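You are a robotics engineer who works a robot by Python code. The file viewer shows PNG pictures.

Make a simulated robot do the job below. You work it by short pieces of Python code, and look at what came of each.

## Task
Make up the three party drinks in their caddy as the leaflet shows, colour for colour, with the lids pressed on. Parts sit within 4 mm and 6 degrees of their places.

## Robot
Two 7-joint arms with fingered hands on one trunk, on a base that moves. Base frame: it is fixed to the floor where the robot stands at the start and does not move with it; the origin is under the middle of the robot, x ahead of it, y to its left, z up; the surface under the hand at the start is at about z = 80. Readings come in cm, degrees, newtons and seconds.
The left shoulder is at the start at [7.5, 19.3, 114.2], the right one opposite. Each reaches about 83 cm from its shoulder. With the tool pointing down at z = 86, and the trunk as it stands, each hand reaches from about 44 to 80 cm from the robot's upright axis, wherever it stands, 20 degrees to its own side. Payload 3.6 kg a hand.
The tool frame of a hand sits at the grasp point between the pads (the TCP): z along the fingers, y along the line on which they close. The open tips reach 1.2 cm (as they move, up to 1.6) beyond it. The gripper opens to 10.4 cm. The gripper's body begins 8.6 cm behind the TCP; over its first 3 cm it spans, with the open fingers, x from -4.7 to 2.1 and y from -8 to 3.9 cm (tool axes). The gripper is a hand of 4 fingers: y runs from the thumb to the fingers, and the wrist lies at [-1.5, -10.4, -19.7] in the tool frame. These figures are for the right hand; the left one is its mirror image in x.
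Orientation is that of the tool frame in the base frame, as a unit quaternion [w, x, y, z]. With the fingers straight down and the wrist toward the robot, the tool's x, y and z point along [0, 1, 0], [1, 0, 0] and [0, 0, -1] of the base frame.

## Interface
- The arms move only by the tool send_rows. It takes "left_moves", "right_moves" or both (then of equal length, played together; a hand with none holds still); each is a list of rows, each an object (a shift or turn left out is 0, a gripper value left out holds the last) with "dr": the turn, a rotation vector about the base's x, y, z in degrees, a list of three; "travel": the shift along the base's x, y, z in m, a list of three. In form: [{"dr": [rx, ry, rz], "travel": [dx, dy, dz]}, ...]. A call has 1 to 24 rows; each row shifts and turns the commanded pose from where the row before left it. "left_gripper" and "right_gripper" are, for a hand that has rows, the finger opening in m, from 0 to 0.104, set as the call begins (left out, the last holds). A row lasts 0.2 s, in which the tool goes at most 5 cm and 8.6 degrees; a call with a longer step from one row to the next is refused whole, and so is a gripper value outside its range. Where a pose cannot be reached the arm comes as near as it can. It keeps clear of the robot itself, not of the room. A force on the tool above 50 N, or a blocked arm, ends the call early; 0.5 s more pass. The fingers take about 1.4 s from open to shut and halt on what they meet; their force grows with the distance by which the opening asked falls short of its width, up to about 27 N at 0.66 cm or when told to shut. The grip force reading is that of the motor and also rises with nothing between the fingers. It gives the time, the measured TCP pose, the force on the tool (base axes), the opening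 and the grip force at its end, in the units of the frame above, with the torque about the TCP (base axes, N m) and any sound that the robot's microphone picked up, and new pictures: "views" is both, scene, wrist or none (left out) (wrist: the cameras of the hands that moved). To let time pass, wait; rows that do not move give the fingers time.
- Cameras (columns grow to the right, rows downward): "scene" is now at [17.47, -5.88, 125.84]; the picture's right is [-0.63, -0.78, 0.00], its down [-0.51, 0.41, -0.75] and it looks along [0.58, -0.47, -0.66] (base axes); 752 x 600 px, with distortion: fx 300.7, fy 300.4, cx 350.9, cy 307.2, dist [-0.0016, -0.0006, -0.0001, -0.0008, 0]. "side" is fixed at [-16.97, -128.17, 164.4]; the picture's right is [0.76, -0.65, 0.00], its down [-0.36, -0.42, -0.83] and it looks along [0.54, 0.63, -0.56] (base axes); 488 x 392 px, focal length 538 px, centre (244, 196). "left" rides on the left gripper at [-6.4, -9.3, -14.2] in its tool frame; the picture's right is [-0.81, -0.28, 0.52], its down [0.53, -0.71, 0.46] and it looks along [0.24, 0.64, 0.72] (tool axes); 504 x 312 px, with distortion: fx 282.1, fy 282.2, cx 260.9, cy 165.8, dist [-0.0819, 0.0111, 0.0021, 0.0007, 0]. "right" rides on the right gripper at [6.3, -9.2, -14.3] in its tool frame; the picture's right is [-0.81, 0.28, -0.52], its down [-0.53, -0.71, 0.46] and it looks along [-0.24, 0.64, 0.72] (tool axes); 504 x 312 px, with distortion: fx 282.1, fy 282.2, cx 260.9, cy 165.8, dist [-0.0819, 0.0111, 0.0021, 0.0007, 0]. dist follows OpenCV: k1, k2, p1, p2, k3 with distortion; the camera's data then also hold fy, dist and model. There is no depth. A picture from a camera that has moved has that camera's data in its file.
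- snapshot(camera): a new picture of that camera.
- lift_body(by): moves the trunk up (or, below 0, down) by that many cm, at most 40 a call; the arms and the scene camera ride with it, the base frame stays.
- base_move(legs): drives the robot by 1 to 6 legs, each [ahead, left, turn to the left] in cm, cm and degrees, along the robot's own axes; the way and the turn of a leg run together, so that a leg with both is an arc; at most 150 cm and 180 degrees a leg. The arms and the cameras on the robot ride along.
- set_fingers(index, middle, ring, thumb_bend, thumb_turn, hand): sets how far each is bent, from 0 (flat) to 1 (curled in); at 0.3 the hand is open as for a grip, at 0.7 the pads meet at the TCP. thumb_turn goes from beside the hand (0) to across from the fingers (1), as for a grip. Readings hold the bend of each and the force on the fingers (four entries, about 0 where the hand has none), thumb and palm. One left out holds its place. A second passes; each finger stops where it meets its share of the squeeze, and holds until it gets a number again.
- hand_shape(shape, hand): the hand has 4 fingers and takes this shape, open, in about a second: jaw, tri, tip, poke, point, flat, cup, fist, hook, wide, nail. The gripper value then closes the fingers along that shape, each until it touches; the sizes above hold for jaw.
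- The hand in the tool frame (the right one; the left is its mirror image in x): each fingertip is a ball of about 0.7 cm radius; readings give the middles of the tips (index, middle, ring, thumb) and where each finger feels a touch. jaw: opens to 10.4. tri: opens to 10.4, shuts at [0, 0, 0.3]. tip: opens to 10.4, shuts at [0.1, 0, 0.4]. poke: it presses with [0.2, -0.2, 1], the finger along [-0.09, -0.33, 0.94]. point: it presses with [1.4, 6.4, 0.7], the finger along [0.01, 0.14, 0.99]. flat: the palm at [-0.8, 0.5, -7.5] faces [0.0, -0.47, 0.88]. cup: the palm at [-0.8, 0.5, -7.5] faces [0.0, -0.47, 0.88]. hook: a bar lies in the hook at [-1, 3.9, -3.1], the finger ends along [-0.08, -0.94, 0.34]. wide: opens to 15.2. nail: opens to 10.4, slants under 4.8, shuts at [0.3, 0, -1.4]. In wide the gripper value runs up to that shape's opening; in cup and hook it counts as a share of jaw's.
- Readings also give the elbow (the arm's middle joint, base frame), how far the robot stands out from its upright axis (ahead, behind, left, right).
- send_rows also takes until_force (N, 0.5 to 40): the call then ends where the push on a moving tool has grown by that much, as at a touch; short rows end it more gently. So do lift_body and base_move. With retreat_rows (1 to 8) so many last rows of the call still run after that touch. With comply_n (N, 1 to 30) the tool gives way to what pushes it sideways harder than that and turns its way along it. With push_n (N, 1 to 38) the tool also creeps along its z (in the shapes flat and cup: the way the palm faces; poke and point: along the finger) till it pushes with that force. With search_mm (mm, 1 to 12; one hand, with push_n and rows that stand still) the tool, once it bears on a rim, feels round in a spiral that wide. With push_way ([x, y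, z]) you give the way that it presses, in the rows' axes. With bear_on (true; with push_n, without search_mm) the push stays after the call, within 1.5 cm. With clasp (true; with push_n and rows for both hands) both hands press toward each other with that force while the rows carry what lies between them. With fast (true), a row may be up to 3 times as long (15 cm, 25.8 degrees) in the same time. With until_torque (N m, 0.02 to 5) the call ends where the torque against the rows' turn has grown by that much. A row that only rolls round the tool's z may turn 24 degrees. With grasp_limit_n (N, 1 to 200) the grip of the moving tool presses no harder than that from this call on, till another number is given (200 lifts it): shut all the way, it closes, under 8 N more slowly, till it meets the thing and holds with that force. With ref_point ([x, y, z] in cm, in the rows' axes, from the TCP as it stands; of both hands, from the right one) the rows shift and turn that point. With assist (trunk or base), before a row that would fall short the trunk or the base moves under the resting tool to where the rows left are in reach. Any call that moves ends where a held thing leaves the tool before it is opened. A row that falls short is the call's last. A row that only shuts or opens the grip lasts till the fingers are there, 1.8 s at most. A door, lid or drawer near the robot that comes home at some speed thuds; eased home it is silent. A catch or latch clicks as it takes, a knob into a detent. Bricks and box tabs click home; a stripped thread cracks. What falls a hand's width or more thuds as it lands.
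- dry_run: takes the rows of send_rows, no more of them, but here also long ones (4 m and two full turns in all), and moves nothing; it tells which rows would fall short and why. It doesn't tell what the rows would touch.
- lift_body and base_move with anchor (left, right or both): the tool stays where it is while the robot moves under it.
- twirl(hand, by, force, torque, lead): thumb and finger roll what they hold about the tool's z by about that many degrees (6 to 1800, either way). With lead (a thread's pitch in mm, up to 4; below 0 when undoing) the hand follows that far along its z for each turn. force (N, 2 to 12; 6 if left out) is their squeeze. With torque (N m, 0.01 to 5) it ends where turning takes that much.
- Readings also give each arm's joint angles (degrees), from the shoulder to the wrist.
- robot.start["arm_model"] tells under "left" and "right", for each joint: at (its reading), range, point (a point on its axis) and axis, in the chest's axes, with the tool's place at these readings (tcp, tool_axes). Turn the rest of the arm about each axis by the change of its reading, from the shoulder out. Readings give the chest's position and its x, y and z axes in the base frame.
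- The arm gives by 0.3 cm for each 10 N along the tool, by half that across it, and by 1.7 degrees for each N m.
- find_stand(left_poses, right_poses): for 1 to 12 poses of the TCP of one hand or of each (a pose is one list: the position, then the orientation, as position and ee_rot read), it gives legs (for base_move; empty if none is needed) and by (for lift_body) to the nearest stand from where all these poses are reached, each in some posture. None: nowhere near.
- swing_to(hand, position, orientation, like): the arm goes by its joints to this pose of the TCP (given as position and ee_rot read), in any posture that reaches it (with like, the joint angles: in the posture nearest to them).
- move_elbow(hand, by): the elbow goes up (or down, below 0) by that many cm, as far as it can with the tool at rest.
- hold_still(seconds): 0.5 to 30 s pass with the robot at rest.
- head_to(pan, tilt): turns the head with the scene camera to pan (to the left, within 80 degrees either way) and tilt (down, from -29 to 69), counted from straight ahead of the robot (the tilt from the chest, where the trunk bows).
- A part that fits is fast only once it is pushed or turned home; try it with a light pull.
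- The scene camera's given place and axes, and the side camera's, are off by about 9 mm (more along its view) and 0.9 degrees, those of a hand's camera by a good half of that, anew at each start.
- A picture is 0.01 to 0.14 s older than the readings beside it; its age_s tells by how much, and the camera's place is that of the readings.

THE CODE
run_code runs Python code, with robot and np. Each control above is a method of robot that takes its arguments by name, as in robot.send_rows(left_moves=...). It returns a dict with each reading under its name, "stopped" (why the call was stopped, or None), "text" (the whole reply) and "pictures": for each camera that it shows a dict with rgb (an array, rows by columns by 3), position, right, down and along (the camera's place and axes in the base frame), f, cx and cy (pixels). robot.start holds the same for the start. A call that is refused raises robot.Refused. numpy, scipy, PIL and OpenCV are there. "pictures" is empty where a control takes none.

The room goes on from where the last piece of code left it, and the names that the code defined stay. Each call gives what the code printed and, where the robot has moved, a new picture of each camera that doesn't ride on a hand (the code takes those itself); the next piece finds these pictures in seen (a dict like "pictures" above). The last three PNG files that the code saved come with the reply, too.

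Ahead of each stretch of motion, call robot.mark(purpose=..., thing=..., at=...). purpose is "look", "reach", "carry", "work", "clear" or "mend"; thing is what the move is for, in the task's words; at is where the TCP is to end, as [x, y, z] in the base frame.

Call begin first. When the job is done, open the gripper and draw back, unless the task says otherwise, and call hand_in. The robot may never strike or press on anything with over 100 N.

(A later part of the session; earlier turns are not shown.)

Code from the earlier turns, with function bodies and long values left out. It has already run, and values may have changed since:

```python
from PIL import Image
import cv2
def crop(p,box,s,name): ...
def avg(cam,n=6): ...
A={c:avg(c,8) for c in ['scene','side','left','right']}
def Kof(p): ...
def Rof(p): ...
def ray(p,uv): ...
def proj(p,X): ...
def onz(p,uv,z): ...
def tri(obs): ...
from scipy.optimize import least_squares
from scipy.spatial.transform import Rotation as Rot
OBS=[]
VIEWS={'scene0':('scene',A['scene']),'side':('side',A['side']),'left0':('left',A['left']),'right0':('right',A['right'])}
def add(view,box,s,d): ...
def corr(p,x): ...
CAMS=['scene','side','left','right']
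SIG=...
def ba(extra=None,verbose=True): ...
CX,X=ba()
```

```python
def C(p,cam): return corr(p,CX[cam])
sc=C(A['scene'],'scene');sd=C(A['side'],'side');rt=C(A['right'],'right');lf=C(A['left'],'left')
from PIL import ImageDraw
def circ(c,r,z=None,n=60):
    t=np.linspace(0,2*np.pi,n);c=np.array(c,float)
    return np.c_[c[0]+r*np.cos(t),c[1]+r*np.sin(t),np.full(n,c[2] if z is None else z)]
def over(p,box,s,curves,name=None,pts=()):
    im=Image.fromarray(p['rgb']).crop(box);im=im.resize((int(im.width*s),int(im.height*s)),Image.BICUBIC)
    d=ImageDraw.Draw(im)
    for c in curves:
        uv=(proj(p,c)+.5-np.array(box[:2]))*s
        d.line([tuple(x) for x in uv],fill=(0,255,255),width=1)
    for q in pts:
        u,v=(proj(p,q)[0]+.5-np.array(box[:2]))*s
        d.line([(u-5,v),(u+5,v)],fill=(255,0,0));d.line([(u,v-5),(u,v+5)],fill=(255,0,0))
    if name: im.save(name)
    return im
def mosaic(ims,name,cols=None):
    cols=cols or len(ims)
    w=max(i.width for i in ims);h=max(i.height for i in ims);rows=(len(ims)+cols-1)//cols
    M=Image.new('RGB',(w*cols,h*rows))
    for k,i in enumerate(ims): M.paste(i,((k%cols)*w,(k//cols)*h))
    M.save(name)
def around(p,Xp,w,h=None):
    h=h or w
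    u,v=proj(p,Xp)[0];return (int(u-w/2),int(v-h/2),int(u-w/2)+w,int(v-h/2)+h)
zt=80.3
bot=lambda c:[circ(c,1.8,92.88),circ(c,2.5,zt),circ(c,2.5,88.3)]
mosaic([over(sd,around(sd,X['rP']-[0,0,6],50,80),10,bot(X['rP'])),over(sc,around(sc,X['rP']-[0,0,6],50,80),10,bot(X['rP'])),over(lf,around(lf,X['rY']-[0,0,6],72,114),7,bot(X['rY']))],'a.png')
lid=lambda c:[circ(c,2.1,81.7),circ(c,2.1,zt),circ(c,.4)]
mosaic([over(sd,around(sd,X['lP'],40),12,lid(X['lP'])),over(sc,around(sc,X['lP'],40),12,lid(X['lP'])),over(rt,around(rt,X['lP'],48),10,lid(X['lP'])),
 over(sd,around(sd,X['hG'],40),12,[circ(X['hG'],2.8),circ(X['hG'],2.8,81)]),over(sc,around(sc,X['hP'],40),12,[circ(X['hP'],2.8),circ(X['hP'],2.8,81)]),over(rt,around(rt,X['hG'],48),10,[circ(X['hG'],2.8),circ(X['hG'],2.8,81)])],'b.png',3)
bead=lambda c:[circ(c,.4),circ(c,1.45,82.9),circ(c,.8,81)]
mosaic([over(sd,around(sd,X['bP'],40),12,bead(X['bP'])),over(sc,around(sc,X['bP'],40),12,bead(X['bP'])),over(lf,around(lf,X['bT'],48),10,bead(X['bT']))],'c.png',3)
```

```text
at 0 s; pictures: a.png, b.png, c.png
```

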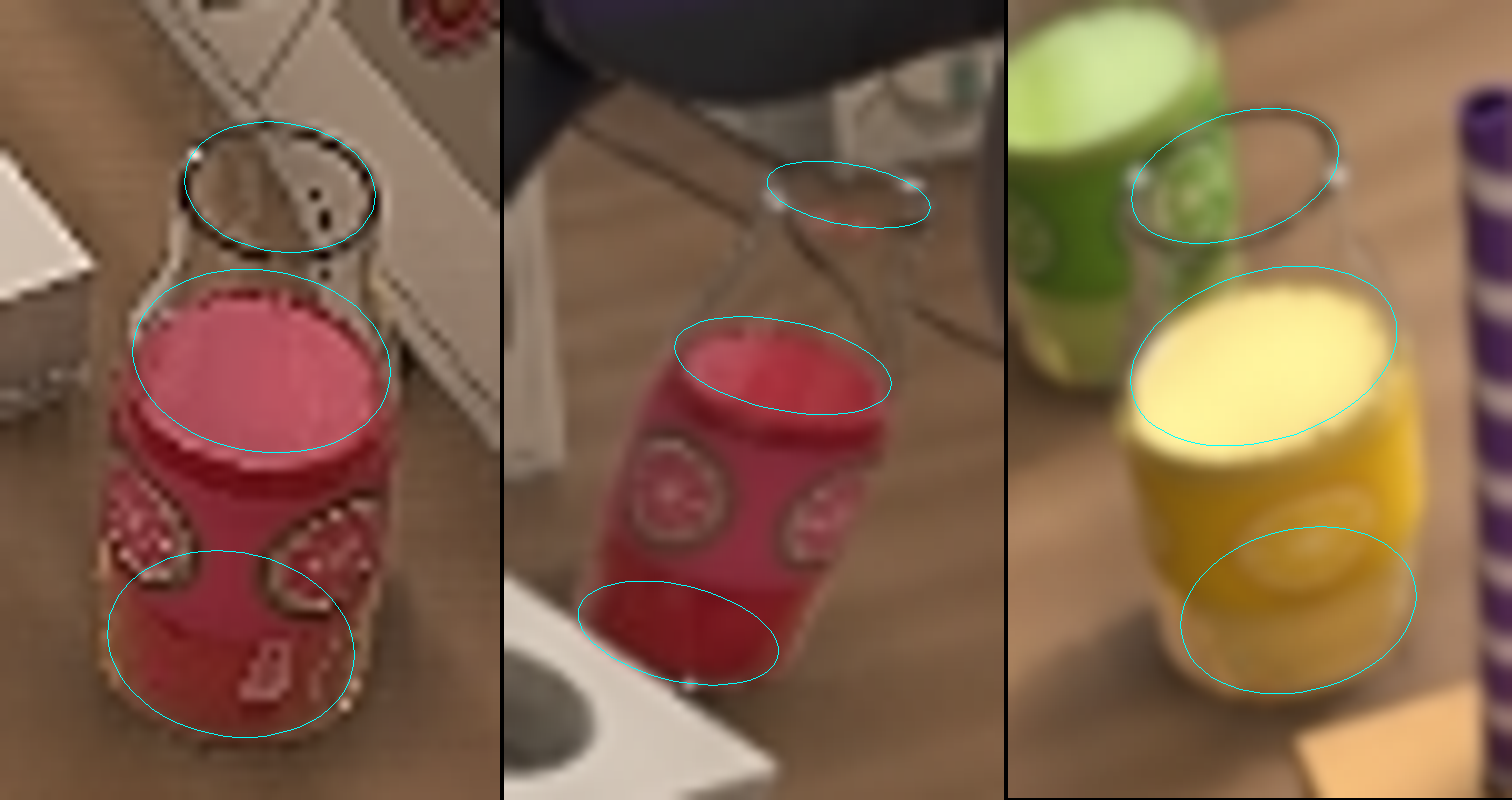

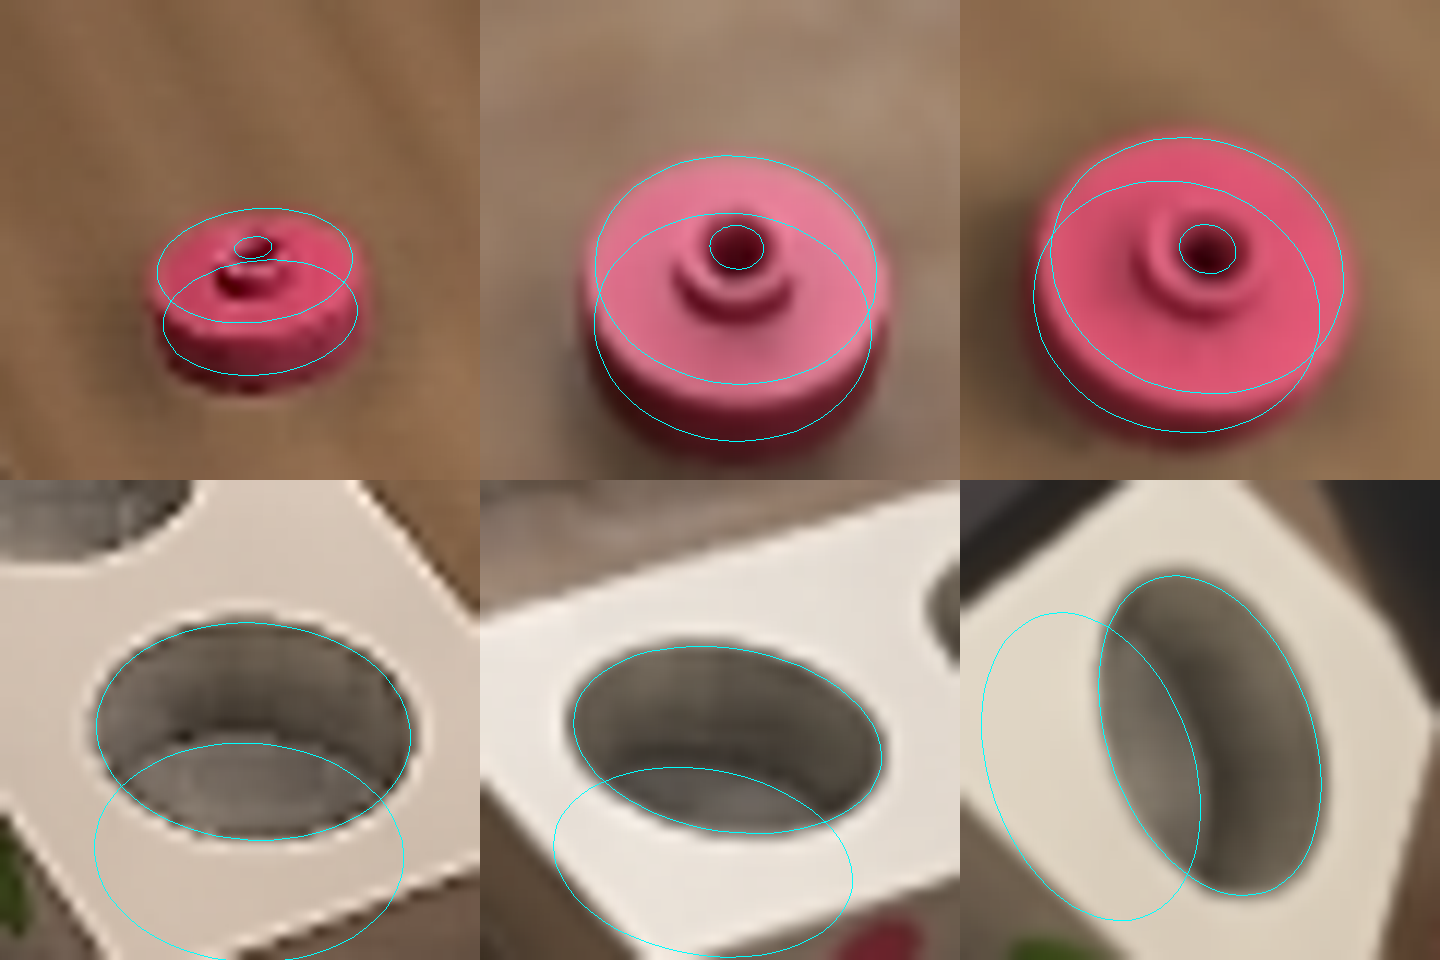

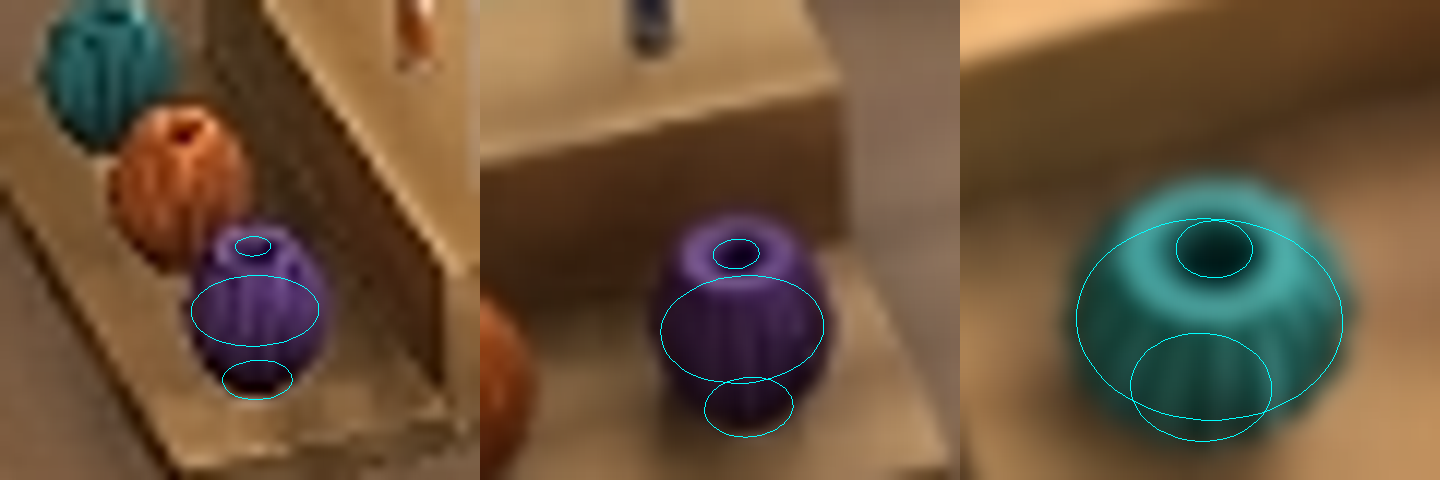

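```python
crop(A['side'],(0,0,250,392),3,'a.png')
th=np.radians(-18)
U=np.array([np.cos(th),np.sin(th),0]);V=np.array([-np.sin(th),np.cos(th),0]);Z=np.array([0,0,1.])
def uvz(p): p=np.array(p);return np.round([p@U,p@V,p[2]],1)
for uv in [(130,513),(400,402),(560,338),(157,271),(330,237)]: print('scene',uv,uvz(onz(sc,uv,80.3)))
for uv in [(112,163),(209,350),(282,123),(487,286)]: print('side',uv,uvz(onz(sd,uv,80.3)))
for k in X: print(k,uvz(X[k]))
def Rdown(yaw,tilt=0,roll=0):
    # yaw: heading of tool y (thumb->fingers); tilt: fingers lean toward that heading
    R0=np.array([[0,1,0],[1,0,0],[0,0,-1.]]).T
    return Rot.from_euler('z',yaw,degrees=True).as_matrix()@Rot.from_euler('x',roll,degrees=True).as_matrix()@Rot.from_euler('y',-tilt,degrees=True).as_matrix()@R0
def quat(R): q=Rot.from_matrix(R).as_quat();return [float(q[3]),float(q[0]),float(q[1]),float(q[2])]
def q2R(q): return Rot.from_quat([q[1],q[2],q[3],q[0]]).as_matrix()
def pose(p,R): return [float(a) for a in p]+quat(R)
L=[pose([*X['rG'][:2],91.5],Rdown(-18)),pose([*X['rG'][:2],108],Rdown(-18)),pose([*X['lY'][:2],81.3],Rdown(0)),pose([*X['hG'][:2],92],Rdown(-40)),pose([*X['hG'][:2],114],Rdown(-40)),pose([*X['hP'][:2],114],Rdown(-40)),pose([*X['lP'][:2],81.3],Rdown(-18))]
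Rr=[pose([*X['rP'][:2],91.5],Rdown(-18)),pose([*X['hP'][:2],92],Rdown(-18))]
r=robot.find_stand(left_poses=L,right_poses=Rr);print(r['text'])
r=robot.find_stand(left_poses=L[:6]);print(r['text'])
```

```text
scene (130, 513) [40.4 22.  80.3]
scene (400, 402) [ 42.4 -18.   80.3]
scene (560, 338) [ 43.8 -55.7  80.3]
scene (157, 271) [101.7  24.7  80.3]
scene (330, 237) [103.3 -25.1  80.3]
side (112, 163) [40.9 20.  80.3]
side (209, 350) [ 43.9 -59.4  80.3]
side (282, 123) [100.6  23.6  80.3]
side (487, 286) [106.6 -66.9  80.3]
bO [66.  -6.8 84.6]
bP [ 65.8 -12.2  84.6]
bT [66.4 -1.3 84.7]
c1 [ 56.9 -30.1  84. ]
c2 [ 66.6 -29.6  84. ]
c3 [ 67.9 -55.4  84. ]
c4 [ 58.1 -56.   84. ]
dG [ 57.7 -51.2  82.4]
dP [ 57.  -34.9  82.4]
dY [ 57.3 -43.1  82.5]
f0 [ 75.3 -23.9  80.5]
f1 [ 90.1 -24.  106.3]
f2 [ 89.7 -65.6 106.5]
f3 [ 75.1 -65.8  80.5]
hG [ 62.7 -51.   84. ]
hP [ 61.9 -34.7  84. ]
hY [ 62.4 -42.8  84. ]
k1 [74.7  1.4 85. ]
k2 [69.8  1.5 85. ]
k3 [ 69.4 -15.4  85. ]
k4 [ 74.1 -15.5  85. ]
k5 [63.4  1.6 81. ]
k6 [ 62.9 -15.1  81. ]
lG [ 81.6 -12.4  82.2]
lP [ 49.  -15.3  82.2]
lY [85.  14.6 82.2]
rG [93.2 -0.5 92.9]
rP [ 67.2 -62.9  92.9]
rY [82.  -0.5 92.9]
sB_b [ 72.  -12.5  85. ]
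sB_t [ 71.9 -12.4 100.4]
sO_b [72.1 -7.  85. ]
sO_t [ 72.1  -7.  100.4]
sP_b [72.2 -1.5 85. ]
sP_t [ 72.2  -1.5 100.3]
legs: [[15.0, -30.0, 0.0], [0.0, 0.0, -30.0]]
by: 10.0
legs: [[22.5, -30.0, 0.0], [0.0, 0.0, -30.0]]
by: 10.0
at 0 s; pictures: scene, side, a.png
```

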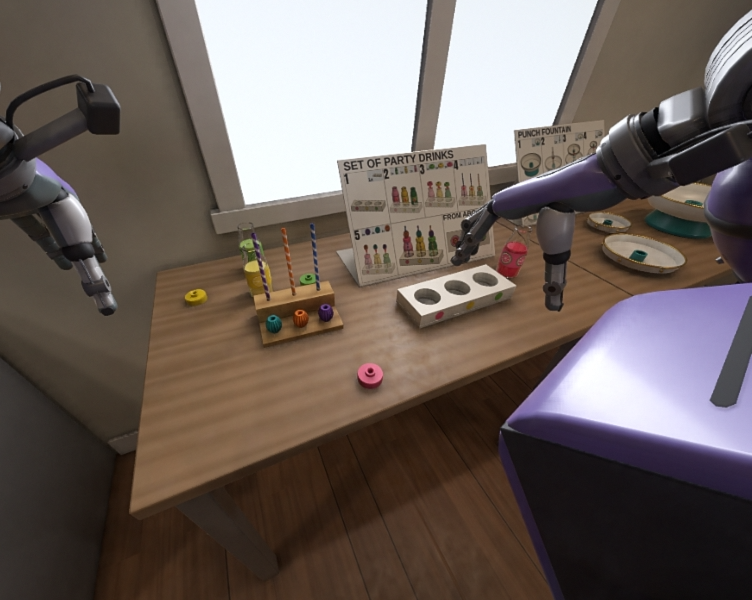

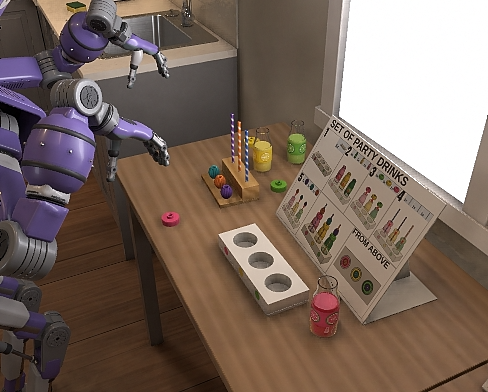

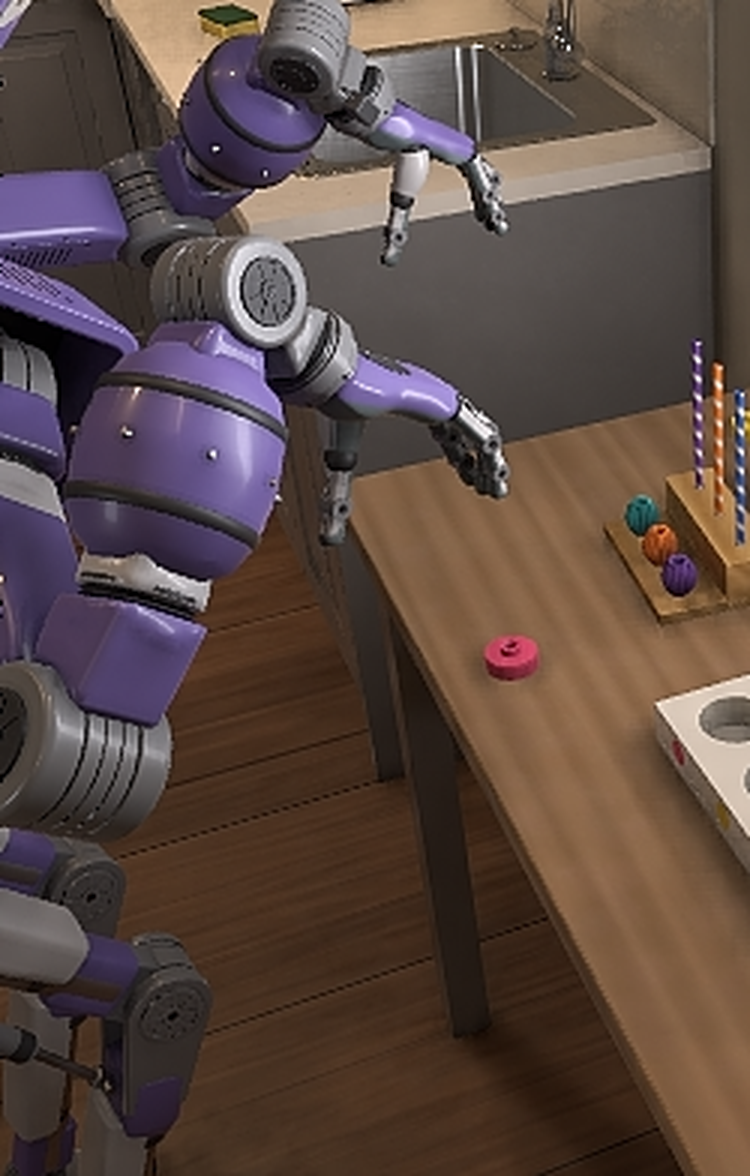

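```python
AM=robot.start['arm_model']
def fk(hand,q,chest=None):
    m=AM[hand];R=np.eye(3);t=np.zeros(3);pts=[]
    for i in range(7):
        a=np.array(m['axis'][i]);p=np.array(m['point'][i])
        pts.append(R@p+t)
        th_=np.radians(q[i]-m['at'][i]);K=np.array([[0,-a[2],a[1]],[a[2],0,-a[0]],[-a[1],a[0],0]])
        Ri=np.eye(3)+np.sin(th_)*K+(1-np.cos(th_))*K@K
        t=t+R@(p-Ri@p);R=R@Ri
    P_=R@np.array(m['tcp'])+t;Rt=R@np.array(m['tool_axes']).T
    if chest is not None:
        cp,cR=chest;return cp+cR@P_,cR@Rt,[cp+cR@p for p in pts]
    return P_,Rt,pts
def chest_of(r): return np.array(r['chest position']),np.array(r['chest axes']).T
ch0=chest_of(robot.start)
print(fk('left',robot.start['left_joint angles'],ch0))
def ik(hand,p,R,chest,q0=None,tries=4):
    rg=np.array(AM[hand]['range']);mid=rg.mean(1);half=(rg[:,1]-rg[:,0])/2
    def res(q):
        P_,Rt,_=fk(hand,q,chest)
        return np.concatenate([(P_-p)*10,np.degrees(Rot.from_matrix(Rt@R.T).as_rotvec())*5,((q-mid)/half)**5*3+((q-mid)/half)*.3])
    best=None;rs=np.random.RandomState(0)
    for k in range(tries):
        s0=np.array(q0 if q0 is not None else AM[hand]['at'],float) if k==0 else mid+half*rs.uniform(-.7,.7,7)
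        s=least_squares(res,np.clip(s0,rg[:,0]+.5,rg[:,1]-.5),bounds=(rg[:,0],rg[:,1]),max_nfev=60)
        if best is None or s.cost<best.cost: best=s
    q=best.x;P_,Rt,pts=fk(hand,q,chest)
    return q,np.linalg.norm(P_-p),np.degrees(Rot.from_matrix(Rt@R.T).magnitude()),np.min(half-abs(q-mid)),pts[3]
def Rg(hand,yaw,phi):
    # closing axis level with heading yaw; fingers lean by phi to the index side
    return Rdown(yaw,0,-phi if hand=='left' else phi)
print(np.round(Rg('left',0,60),2))
th=np.radians(-15.5)
U=np.array([np.cos(th),np.sin(th),0]);V=np.array([-np.sin(th),np.cos(th),0])
def W(u,v,z): return U*u+V*v+Z*z
def chest_at(u,v,h,dz=0,pitch=30.1,fx=5.5):
    Rz=Rot.from_euler('z',h,degrees=True).as_matrix()
    return W(u,v,115.07+dz)+Rz@[fx,0,0],Rz@Rot.from_euler('y',pitch,degrees=True).as_matrix()
for k in ['hP','hY','hG','rP','rY','rG','lP','lY','lG','sP_t','sO_t','sB_t','bT','bO','bP','f0','f1','f3']: print(k,uvz(X[k]))
import time
def scan(hand,p,chest,yaws,phis,tries=1):
    for ph in phis:
        s='  phi %3d: '%ph
        for yw in yaws:
            q,e,a,m,el=ik(hand,np.array(p),Rg(hand,yw-15.5,ph),chest,q0=[40,30,-20,80,0,-40,0] if hand=='left' else [40,30,20,80,0,-40,0],tries=tries)
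            s+=' %4d:%s'%(yw,('%3d'%m) if e<.2 and a<1 else '  x')
        print(s)
ch=chest_at(15,-30,-15.5)
t0=time.time()
for nm,p in [('rG',X['rG']-[0,0,1.5]),('hG',[*X['hG'][:2],92]),('hG hi',[*X['hG'][:2],113])]:
    print(nm);scan('left',p,ch,[-30,0,30,60,90,120],[0,45,90],2)
print(time.time()-t0)
```

```text
(array([ 56.46493166,  -1.67215937, 106.79427007]), array([[ 4.75767304e-04,  1.00004420e+00, -1.71504645e-03],
       [ 9.99999873e-01, -4.76052949e-04, -6.61512326e-05],
       [-1.66967395e-04, -1.71501476e-03, -1.00004431e+00]]), [array([  7.4406,  12.42  , 114.0674]), array([  7.4406,  19.22  , 114.0674]), array([ 16.42520991,  20.26513266, 111.67879391]), array([ 38.15271677,  20.59468692, 107.98323228]), array([ 42.61649137,  14.05836784, 113.52511528]), array([ 46.05838192,  -0.17391246, 126.53299272]), array([ 49.35648681,  -0.17621541, 122.13901039])])
[[ 0.    1.    0.  ]
 [ 0.5   0.   -0.87]
 [-0.87  0.   -0.5 ]]
hP [ 60.4 -37.3  84. ]
hY [ 60.4 -45.5  84. ]
hG [ 60.4 -53.7  84. ]
rP [ 64.4 -65.8  92.9]
rY [81.9 -4.1 92.9]
rG [93.1 -4.6 92.9]
lP [ 48.3 -17.4  82.2]
lY [85.5 10.9 82.2]
lG [ 80.9 -16.   82.2]
sP_t [ 72.1  -4.7 100.3]
sO_t [ 71.7 -10.1 100.4]
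sB_t [ 71.2 -15.6 100.4]
bT [66.2 -4.2 84.7]
bO [65.6 -9.6 84.6]
bP [ 65.2 -15.1  84.6]
f0 [ 74.1 -27.2  80.5]
f1 [ 88.9 -27.9 106.3]
f3 [ 72.2 -69.   80.5]
rG
  phi   0:   -30:  x    0:  x   30:  x   60:  x   90:  x  120:  x
  phi  45:   -30:  x    0:  x   30: 47   60: 42   90: 27  120:  x
  phi  90:   -30:  x    0:  x   30: 19   60: 28   90: 27  120:  x
hG
  phi   0:   -30: 14    0:  4   30:  x   60:  x   90:  x  120:  x
  phi  45:   -30: 33    0: 27   30: 12   60:  x   90:  x  120:  x
  phi  90:   -30: 27    0: 26   30: 14   60:  2   90:  x  120:  x
hG hi
  phi   0:   -30: 12    0:  3   30:  x   60:  x   90:  x  120:  x
  phi  45:   -30: 30    0: 27   30: 15   60:  x   90:  x  120:  x
  phi  90:   -30: 35    0: 25   30: 12   60:  x   90:  x  120:  x
14.739223718643188
at 0 s; pictures: none, as the robot has not moved
```

```python
def fkJ(hand,q,chest):
    m=AM[hand];cp,cR=chest;R=cR.copy();t=cp.copy();pts=[];ax=[]
    for i in range(7):
        a=AX[hand][i];p=PT[hand][i]
        pts.append(R@p+t);ax.append(R@a)
        th_=np.radians(q[i]-m['at'][i]);K=KK[hand][i]
        Ri=np.eye(3)+np.sin(th_)*K+(1-np.cos(th_))*K@K
        t=t+R@(p-Ri@p);R=R@Ri
    return R@np.array(m['tcp'])+t,R@np.array(m['tool_axes']).T,np.array(pts),np.array(ax)
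AX={h:[np.array(a)/np.linalg.norm(a) for a in AM[h]['axis']] for h in AM};PT={h:np.array(AM[h]['point']) for h in AM}
KK={h:[np.array([[0,-a[2],a[1]],[a[2],0,-a[0]],[-a[1],a[0],0]]) for a in AX[h]] for h in AM}
def rv(R):
    c=np.clip((np.trace(R)-1)/2,-1,1);a=np.arccos(c);w=np.array([R[2,1]-R[1,2],R[0,2]-R[2,0],R[1,0]-R[0,1]])/2
    s=np.linalg.norm(w);return w*(a/s) if s>1e-9 else w
def ik2(hand,p,R,chest,q0,it=50):
    rg=np.array(AM[hand]['range']);mid=rg.mean(1);half=(rg[:,1]-rg[:,0])/2;q=np.array(q0,float)
    for k in range(it):
        P_,Rt,pts,ax=fkJ(hand,q,chest)
        e=np.r_[p-P_,rv(R@Rt.T)*20];J=np.vstack([np.cross(ax,P_-pts).T,ax.T*20])
        n=np.linalg.norm(e);e=e*min(1,12/n) if n>0 else e
        s=(q-mid)/half;w=1/(1+30*s**12);Jw=J*w
        Ji=Jw.T@np.linalg.inv(J@Jw.T+np.eye(6)*(.02+min(n,10)*.5))
        g=-(s**5)*.15*(k<it-8)
        dq=Ji@e+(g-Ji@(J@g))
        q=np.clip(q+np.degrees(dq),rg[:,0],rg[:,1])
    P_,Rt,pts,ax=fkJ(hand,q,chest)
    return q,np.linalg.norm(P_-p)+np.linalg.norm(rv(R@Rt.T))*20,np.min(half-abs(q-mid))
def hand_sph(hand,p,R,op=5):
    m=1 if hand=='right' else -1;h=op/2+.7
    S=[((0.6,h,.3),.8,'f'),((-1.1,h,.3),.8,'f'),((-2.8,h,0),.8,'f'),((0,-h,.3),.8,'t'),((.6,h/2+2.6,-3),1.1,'f2'),((-2.9,h/2+2.6,-3),1.1,'f2'),((0,-h/2-2.6,-3.5),1.2,'t2'),
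       ((0,-4.6,-8),2.2,'thb'),((.5,3,-7),1.9,'kn'),((-2.8,3,-7),1.9,'kn'),((.3,-1,-10),2.1,'palm'),((-2.6,-1,-10),2.1,'palm'),((-1.3,-5,-12.5),3.3,'palm'),((-1.5,-7.5,-16),3.6,'j7'),((-1.5,-10.4,-19.7),5.3,'wrist'),((6.5,-9.9,-15.1),2.9,'cam'),((3.5,-8.5,-15),1.5,'camarm')]
    return [(p+R@(np.array(c)*[m,1,1]),r,n) for c,r,n in S]
def arm_sph(hand,q,chest):
    P_,Rt,pts,ax=fkJ(hand,q,chest);w=pts[5];d=(pts[4]-w)/np.linalg.norm(pts[4]-w)
    return [(w+d*8.5,5.8,'fore'),(w+d*12,6.4,'fore'),(w+d*20,5,'fore'),(pts[3],6.5,'elbow')]
def seg(a,b,n=12): return np.linspace(a,b,n)
def obstacles(skip=()):
    O={}
    for k in 'POB': O['s'+k]=(seg(X['s%s_b'%k],X['s%s_t'%k]),.4)
    for k in 'PYG':
        O['r'+k]=(seg(X['r'+k]-[0,0,10],X['r'+k]-[0,0,1],6),2.6)
    O['leaf']=(np.vstack([seg(a,b,30) for a,b in zip(seg(X['f0'],X['f1'],20),seg(X['f3'],X['f2'],20))]),.2)
    O['rack']=(np.vstack([seg(X['k1'],X['k4']),seg(X['k2'],X['k3'])]),0)
    return {k:v for k,v in O.items() if k not in skip}
def clear(S,O,n=3,skipn=()):
    out=[]
    for k,(pts,r) in O.items():
        d=[(np.linalg.norm(pts-c,axis=1).min()-r-rr,k,nm) for c,rr,nm in S if nm not in skipn];out.append(min(d))
    out.append(min((c[2]-rr-80.3,'table',nm) for c,rr,nm in S if nm not in ('f','t')))
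    return [(round(float(a),1),b,c) for a,b,c in sorted(out)[:n]]
def sphc(p,c,r):
    R_=Rof(p);t=np.linspace(0,2*np.pi,30);return c+r*(np.outer(np.cos(t),R_[0])+np.outer(np.sin(t),R_[1]))
cv=[]
for h in ['left','right']:
    S=hand_sph(h,np.array(robot.start[h+'_position']),q2R(robot.start[h+'_ee_rot']),10.4)+arm_sph(h,robot.start[h+'_joint angles'],ch0)
    cv+=[sphc(sd,c,r) for c,r,n in S]
over(sd,(0,0,200,300),4,cv,'a.png')
print('knee',[np.round(ray(sd,(70,335))[0]+ray(sd,(70,335))[1]*t) for t in (150,160,170,180)])
Q0={'left':[50,30,-30,80,0,-40,0],'right':[50,30,30,80,0,-40,0]}
def scan2(hand,p,chest,yaws,phis):
    for ph in phis:
        s='  phi %3d: '%ph
        for yw in yaws:
            q,e,m=ik2(hand,np.array(p),Rg(hand,yw-15.5,ph),chest,Q0[hand])
            s+=' %4d:%s'%(yw,('%3d'%m) if e<.3 else '  x')
        print(s)
t0=time.time()
ch=chest_at(19,-33,-15.5)
yl=[-90,-60,-30,0,15,30,45,60,75,90];yr=[-a for a in yl]
for h,nm,p,ph in [('left','rG',X['rG']-[0,0,1.2],[30,45,60]),('left','rY',X['rY']-[0,0,1.2],[30,45]),('left','hG',[*X['hG'][:2],92.5],[0,30,45,60]),('left','hG hi',[*X['hG'][:2],113],[45,65,90]),('left','hP hi',[*X['hP'][:2],113],[45,65,90]),('left','hY',[*X['hY'][:2],93.5],[0,30]),
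   ('left','lY',X['lY']-[0,0,1],[0]),('left','lP',X['lP']-[0,0,1],[0]),('left','sB',X['sB_t']-[0,0,1.5],[45,65,90]),('left','sP',X['sP_t']-[0,0,1.5],[45,65,90]),('left','bP',X['bP']-[0,0,1.7],[0,30,45]),
   ('right','lG',X['lG']-[0,0,1],[0]),('right','lP',X['lP']-[0,0,1],[0]),('right','rP',X['rP']-[0,0,1.2],[0,30,45]),('right','hP',[*X['hP'][:2],93],[0,30,45]),('right','hG',[*X['hG'][:2],93],[0])]:
    print(h,nm);scan2(h,p,ch,yl if h=='left' else yr,ph)
print(time.time()-t0)
```

```text
knee [array([ 11., -27.,  57.]), array([ 12., -20.,  50.]), array([ 14., -13.,  43.]), array([16., -6., 36.])]
left rG
  phi  30:   -90:  x  -60:  x  -30:  x    0: 16   15: 47   30: 45   45: 39   60: 32   75: 27   90: 22
  phi  45:   -90:  x  -60:  x  -30:  x    0:  x   15: 42   30: 48   45: 40   60: 33   75: 29   90: 25
  phi  60:   -90:  x  -60:  x  -30:  x    0:  x   15: 33   30: 49   45: 41   60: 33   75: 29   90: 25
left rY
  phi  30:   -90:  x  -60:  x  -30: 33    0: 45   15: 44   30: 38   45: 30   60: 24   75: 19   90: 15
  phi  45:   -90:  x  -60:  x  -30:  x    0: 47   15: 52   30: 46   45: 38   60: 34   75: 28   90: 22
left hG
  phi   0:   -90: 24  -60: 24  -30: 19    0:  8   15:  3   30:  x   45:  x   60:  x   75:  x   90:  x
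  phi  30:   -90: 18  -60: 28  -30: 30    0: 26   15: 18   30:  1   45:  x   60:  x   75:  x   90:  x
  phi  45:   -90: 12  -60: 27  -30: 31    0: 25   15: 18   30:  9   45:  2   60:  x   75:  x   90:  x
  phi  60:   -90:  x  -60: 26  -30: 31    0: 23   15: 22   30: 16   45:  8   60:  0   75:  x   90:  x
left hG hi
  phi  45:   -90:  9  -60: 26  -30: 32    0: 27   15: 21   30: 12   45:  x   60:  x   75:  x   90:  x
  phi  65:   -90:  x  -60: 24  -30: 32    0: 18   15: 16   30:  1   45:  x   60:  x   75:  x   90:  x
  phi  90:   -90:  x  -60: 21  -30: 31    0: 15   15: 13   30: 12   45:  4   60:  x   75:  x   90:  x
left hP hi
  phi  45:   -90: 18  -60: 34  -30: 24    0:  7   15:  4   30:  4   45:  x   60:  x   75:  x   90:  x
  phi  65:   -90: 11  -60: 32  -30: 23    0:  1   15:  x   30:  x   45:  x   60:  x   75:  x   90:  x
  phi  90:   -90:  8  -60: 31  -30: 24    0:  0   15:  x   30:  x   45:  x   60:  3   75:  5   90:  0
left hY
  phi   0:   -90: 38  -60: 29  -30: 26    0:  x   15:  x   30:  x   45:  x   60:  x   75:  x   90:  x
  phi  30:   -90: 32  -60: 40  -30: 24    0: 16   15:  7   30:  3   45:  x   60:  x   75:  x   90:  x
left lY
  phi   0:   -90:  x  -60:  x  -30:  x    0: 47   15: 52   30: 46   45: 41   60: 38   75: 35   90:  x
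left lP
  phi   0:   -90:  7  -60:  x  -30:  x    0:  x   15:  x   30:  x   45:  x   60:  x   75:  3   90:  x
left sB
  phi  45:   -90:  x  -60: 21  -30: 37    0: 28   15: 18   30: 10   45:  6   60:  6   75: 10   90:  7
  phi  65:   -90:  x  -60:  8  -30: 32    0: 34   15: 21   30: 11   45:  4   60:  2   75:  5   90: 13
  phi  90:   -90:  x  -60:  x  -30: 26    0: 42   15: 28   30: 18   45: 11   60:  8   75: 11   90: 18
left sP
  phi  45:   -90:  x  -60:  7  -30: 30    0: 43   15: 31   30: 21   45: 13   60:  9   75:  9   90: 12
  phi  65:   -90:  x  -60:  x  -30: 22    0: 47   15: 36   30: 23   45: 13   60:  7   75:  5   90:  9
  phi  90:   -90:  x  -60:  x  -30: 12    0: 40   15: 44   30: 31   45: 20   60: 13   75: 11   90: 14
left bP
  phi   0:   -90: 42  -60: 30  -30: 19    0: 14   15: 14   30: 13   45:  9   60:  6   75:  3   90:  0
  phi  30:   -90: 25  -60: 37  -30: 37    0: 20   15: 13   30:  9   45:  8   60:  9   75: 14   90: 10
  phi  45:   -90: 14  -60: 29  -30: 47    0: 27   15: 18   30: 11   45:  7   60:  7   75: 11   90: 17
right lG
  phi   0:    90:  x   60: 13   30: 15    0:  6  -15:  x  -30:  x  -45:  x  -60:  x  -75:  x  -90:  x
right lP
  phi   0:    90: 27   60: 20   30: 12    0:  4  -15:  0  -30:  x  -45:  x  -60:  x  -75:  x  -90:  x
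right rP
  phi   0:    90: 29   60: 39   30: 26    0: 16  -15: 13  -30:  6  -45:  7  -60:  6  -75:  5  -90:  4
  phi  30:    90: 12   60: 24   30: 37    0: 30  -15: 21  -30: 13  -45:  7  -60:  3  -75:  4  -90:  7
  phi  45:    90:  x   60: 14   30: 30    0: 38  -15: 26  -30: 16  -45:  8  -60:  2  -75:  0  -90:  2
right hP
  phi   0:    90: 25   60: 13   30:  6    0:  x  -15:  x  -30:  x  -45:  x  -60:  x  -75:  x  -90:  x
  phi  30:    90: 30   60: 32   30: 14    0:  0  -15:  x  -30:  x  -45:  0  -60:  3  -75:  0  -90:  x
  phi  45:    90: 23   60: 36   30: 20    0:  2  -15:  x  -30:  x  -45:  x  -60:  0  -75:  7  -90:  2
right hG
  phi   0:    90: 30   60: 17   30:  6    0:  x  -15:  x  -30:  x  -45:  0  -60:  x  -75:  x  -90:  x
9.564178943634033
at 0 s; pictures: a.png
```

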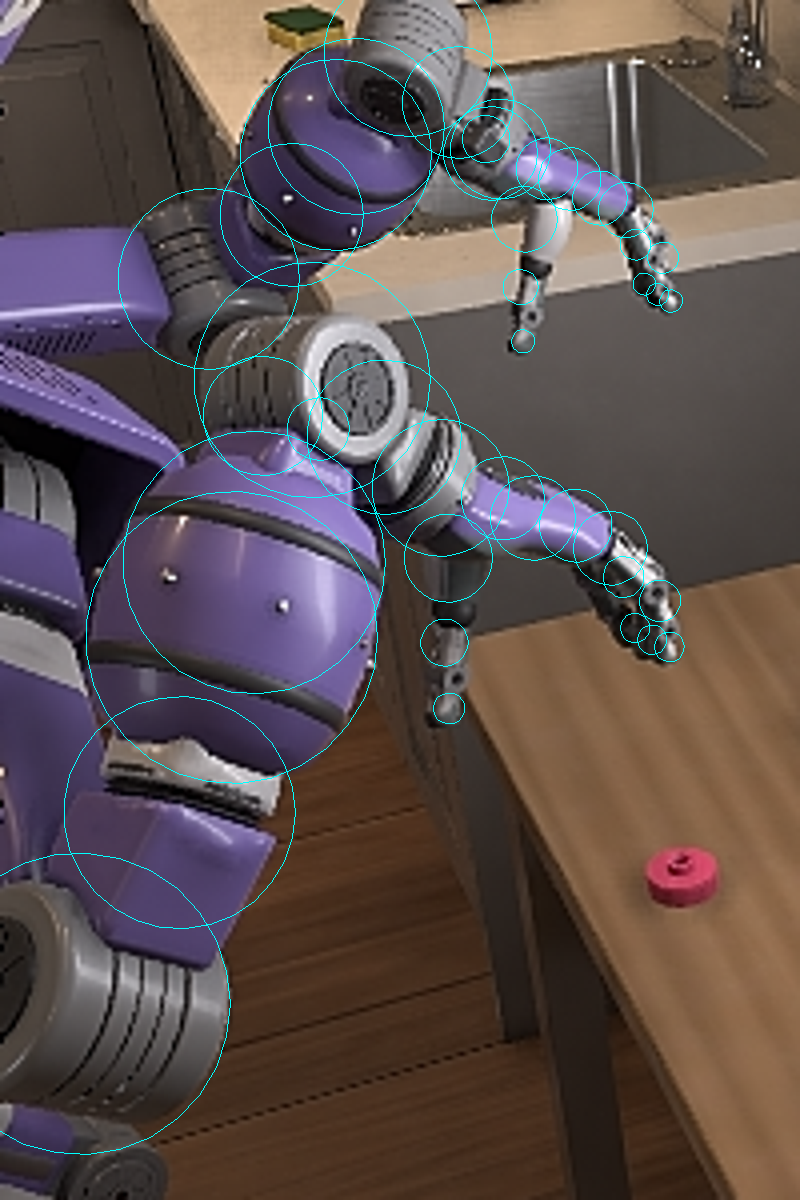

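```python
ST=robot.start
def show(r,keys=('position','ee_rot','wrist_force','wrist_torque','grip_width','grip_force','finger forces','fingertips','joint angles'),hands=('left','right')):
    global ST
    ST=r
    print('t',r['time'],'stopped',r['stopped'])
    for h in hands:
        print(h,'uvz',np.round([np.array(r[h+'_position'])@a for a in (U,V,Z)],2),{k:r.get(h+'_'+k) for k in keys})
robot.mark(purpose='reach',thing='pink bottle and caddy',at=[float(a) for a in W(48.6,-71.3,105.5)])
r=robot.base_move(legs=[[14.2,-35.1,-15.2]])
print(r['text'])
r=robot.head_to(pan=0,tilt=45)
show(r)
print(r['robot x, y, heading'],r['chest position'],r['chest axes'])
```

```text
time: 3.8
left_position: [64.04, -52.48, 106.97]
left_ee_rot: [0.0, 0.792, 0.61, 0.0]
left_wrist_force: [0.4, -0.3, 0.1]
left_wrist_torque: [-0.03, 0.02, 0.04]
left_grip_width: 10.37
left_grip_force: 0.0
left_shape: jaw
left_bend: [0.3, 0.3, 0.3, 0.3, 0.97]
left_finger forces: [0.0, 0.0, 0.0, 0.0, 0.1, 0.1]
left_fingertips: [[-0.61, 5.83, 0.26], [1.12, 5.92, 0.39], [2.89, 6.04, -0.01], [0.03, -5.92, 0.2]]
left_joint angles: [105.2, 6.4, -46.4, 94.7, 34.1, -115.2, 53.4]
left_elbow: [52.18, -26.38, 108.15]
right_position: [28.63, -81.12, 105.42]
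right_ee_rot: [0.0, 0.792, 0.611, 0.0]
right_wrist_force: [-0.1, -0.1, 0.1]
right_wrist_torque: [-0.05, -0.01, -0.01]
right_grip_width: 10.37
right_grip_force: 0.1
right_shape: jaw
right_bend: [0.3, 0.3, 0.3, 0.3, 0.97]
right_finger forces: [0.1, 0.0, 0.2, 0.0, 0.0, 0.0]
right_fingertips: [[0.65, 5.85, 0.25], [-1.09, 5.94, 0.46], [-2.78, 5.84, -0.02], [0.01, -5.88, 0.2]]
right_joint angles: [-8.3, 62.5, 84.4, 140.0, 91.3, -99.8, 23.0]
right_elbow: [-1.8, -83.34, 104.53]
trunk travel left (down, up): [-37.5, 16.1]
robot x, y, heading: [9.69, -36.79, -15.1]
stands out: [64.2, 26.6, 27.3, 54.5]
chest position: [15.25, -37.87, 115.09]
chest axes: [[0.8366, -0.2208, -0.5013], [0.255, 0.967, -0.0004], [0.4848, -0.1275, 0.8653]]
head pan, tilt: [-38.9, 41.3]
t 5.2 stopped None
left uvz [ 75.67 -33.44 106.84] {'position': [63.98, -52.45, 106.84], 'ee_rot': [0.0, 0.792, 0.61, 0.0], 'wrist_force': [0.2, 0.5, 0.0], 'wrist_torque': [-0.01, -0.01, 0.04], 'grip_width': 10.37, 'grip_force': 0.0, 'finger forces': [0.0, 0.0, 0.0, 0.0, 0.0, 0.0], 'fingertips': [[-0.61, 5.83, 0.26], [1.12, 5.92, 0.39], [2.89, 6.04, -0.01], [0.03, -5.92, 0.2]], 'joint angles': [105.2, 6.4, -46.4, 94.7, 34.2, -115.2, 53.4]}
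right uvz [ 49.18 -70.56 105.37] {'position': [28.53, -81.14, 105.37], 'ee_rot': [0.0, 0.792, 0.611, 0.0], 'wrist_force': [0.9, 0.4, 0.0], 'wrist_torque': [0.01, 0.01, -0.01], 'grip_width': 10.37, 'grip_force': 0.1, 'finger forces': [0.0, 0.0, 0.0, 0.0, 0.1, 0.1], 'fingertips': [[0.65, 5.85, 0.25], [-1.09, 5.94, 0.46], [-2.78, 5.84, -0.02], [0.01, -5.88, 0.2]], 'joint angles': [-8.3, 62.5, 84.4, 140.0, 91.3, -99.8, 23.0]}
[9.69, -36.81, -15.1] [15.24, -38.07, 115.16] [[0.8367, -0.2207, -0.5013], [0.2551, 0.9669, 0.0], [0.4847, -0.1278, 0.8653]]
at 5 s; pictures: scene, side
```

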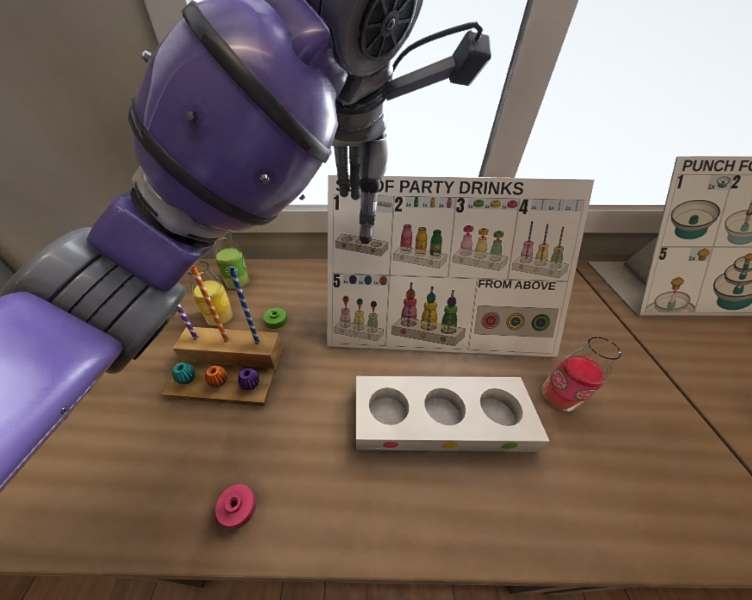

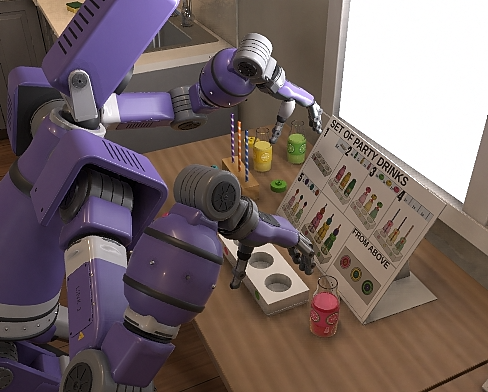

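```python
B={c:avg(c,6) for c in ['scene','side','left','right']}
crop(B['scene'],(385,195,585,355),6,'a.png')
mosaic([Image.fromarray(B[c]['rgb']).resize((1008,624),Image.LANCZOS) for c in ['left','right']],'b.png',1)
sc=C(B['scene'],'scene')
print(B['scene']['position'],uvz(B['scene']['position']))
over(sc,(340,320,640,470),5,[circ(X[k],2.95) for k in ['hP','hY','hG']]+[circ(X['rP'],1.9)],'c.png',[X[k] for k in ['c1','c2','c3','c4','dP','dY','dG','f3']])
```

```text
[ 28.29 -41.43 125.26] [ 38.3 -32.4 125.3]
at 5 s; pictures: a.png, b.png, c.png
```

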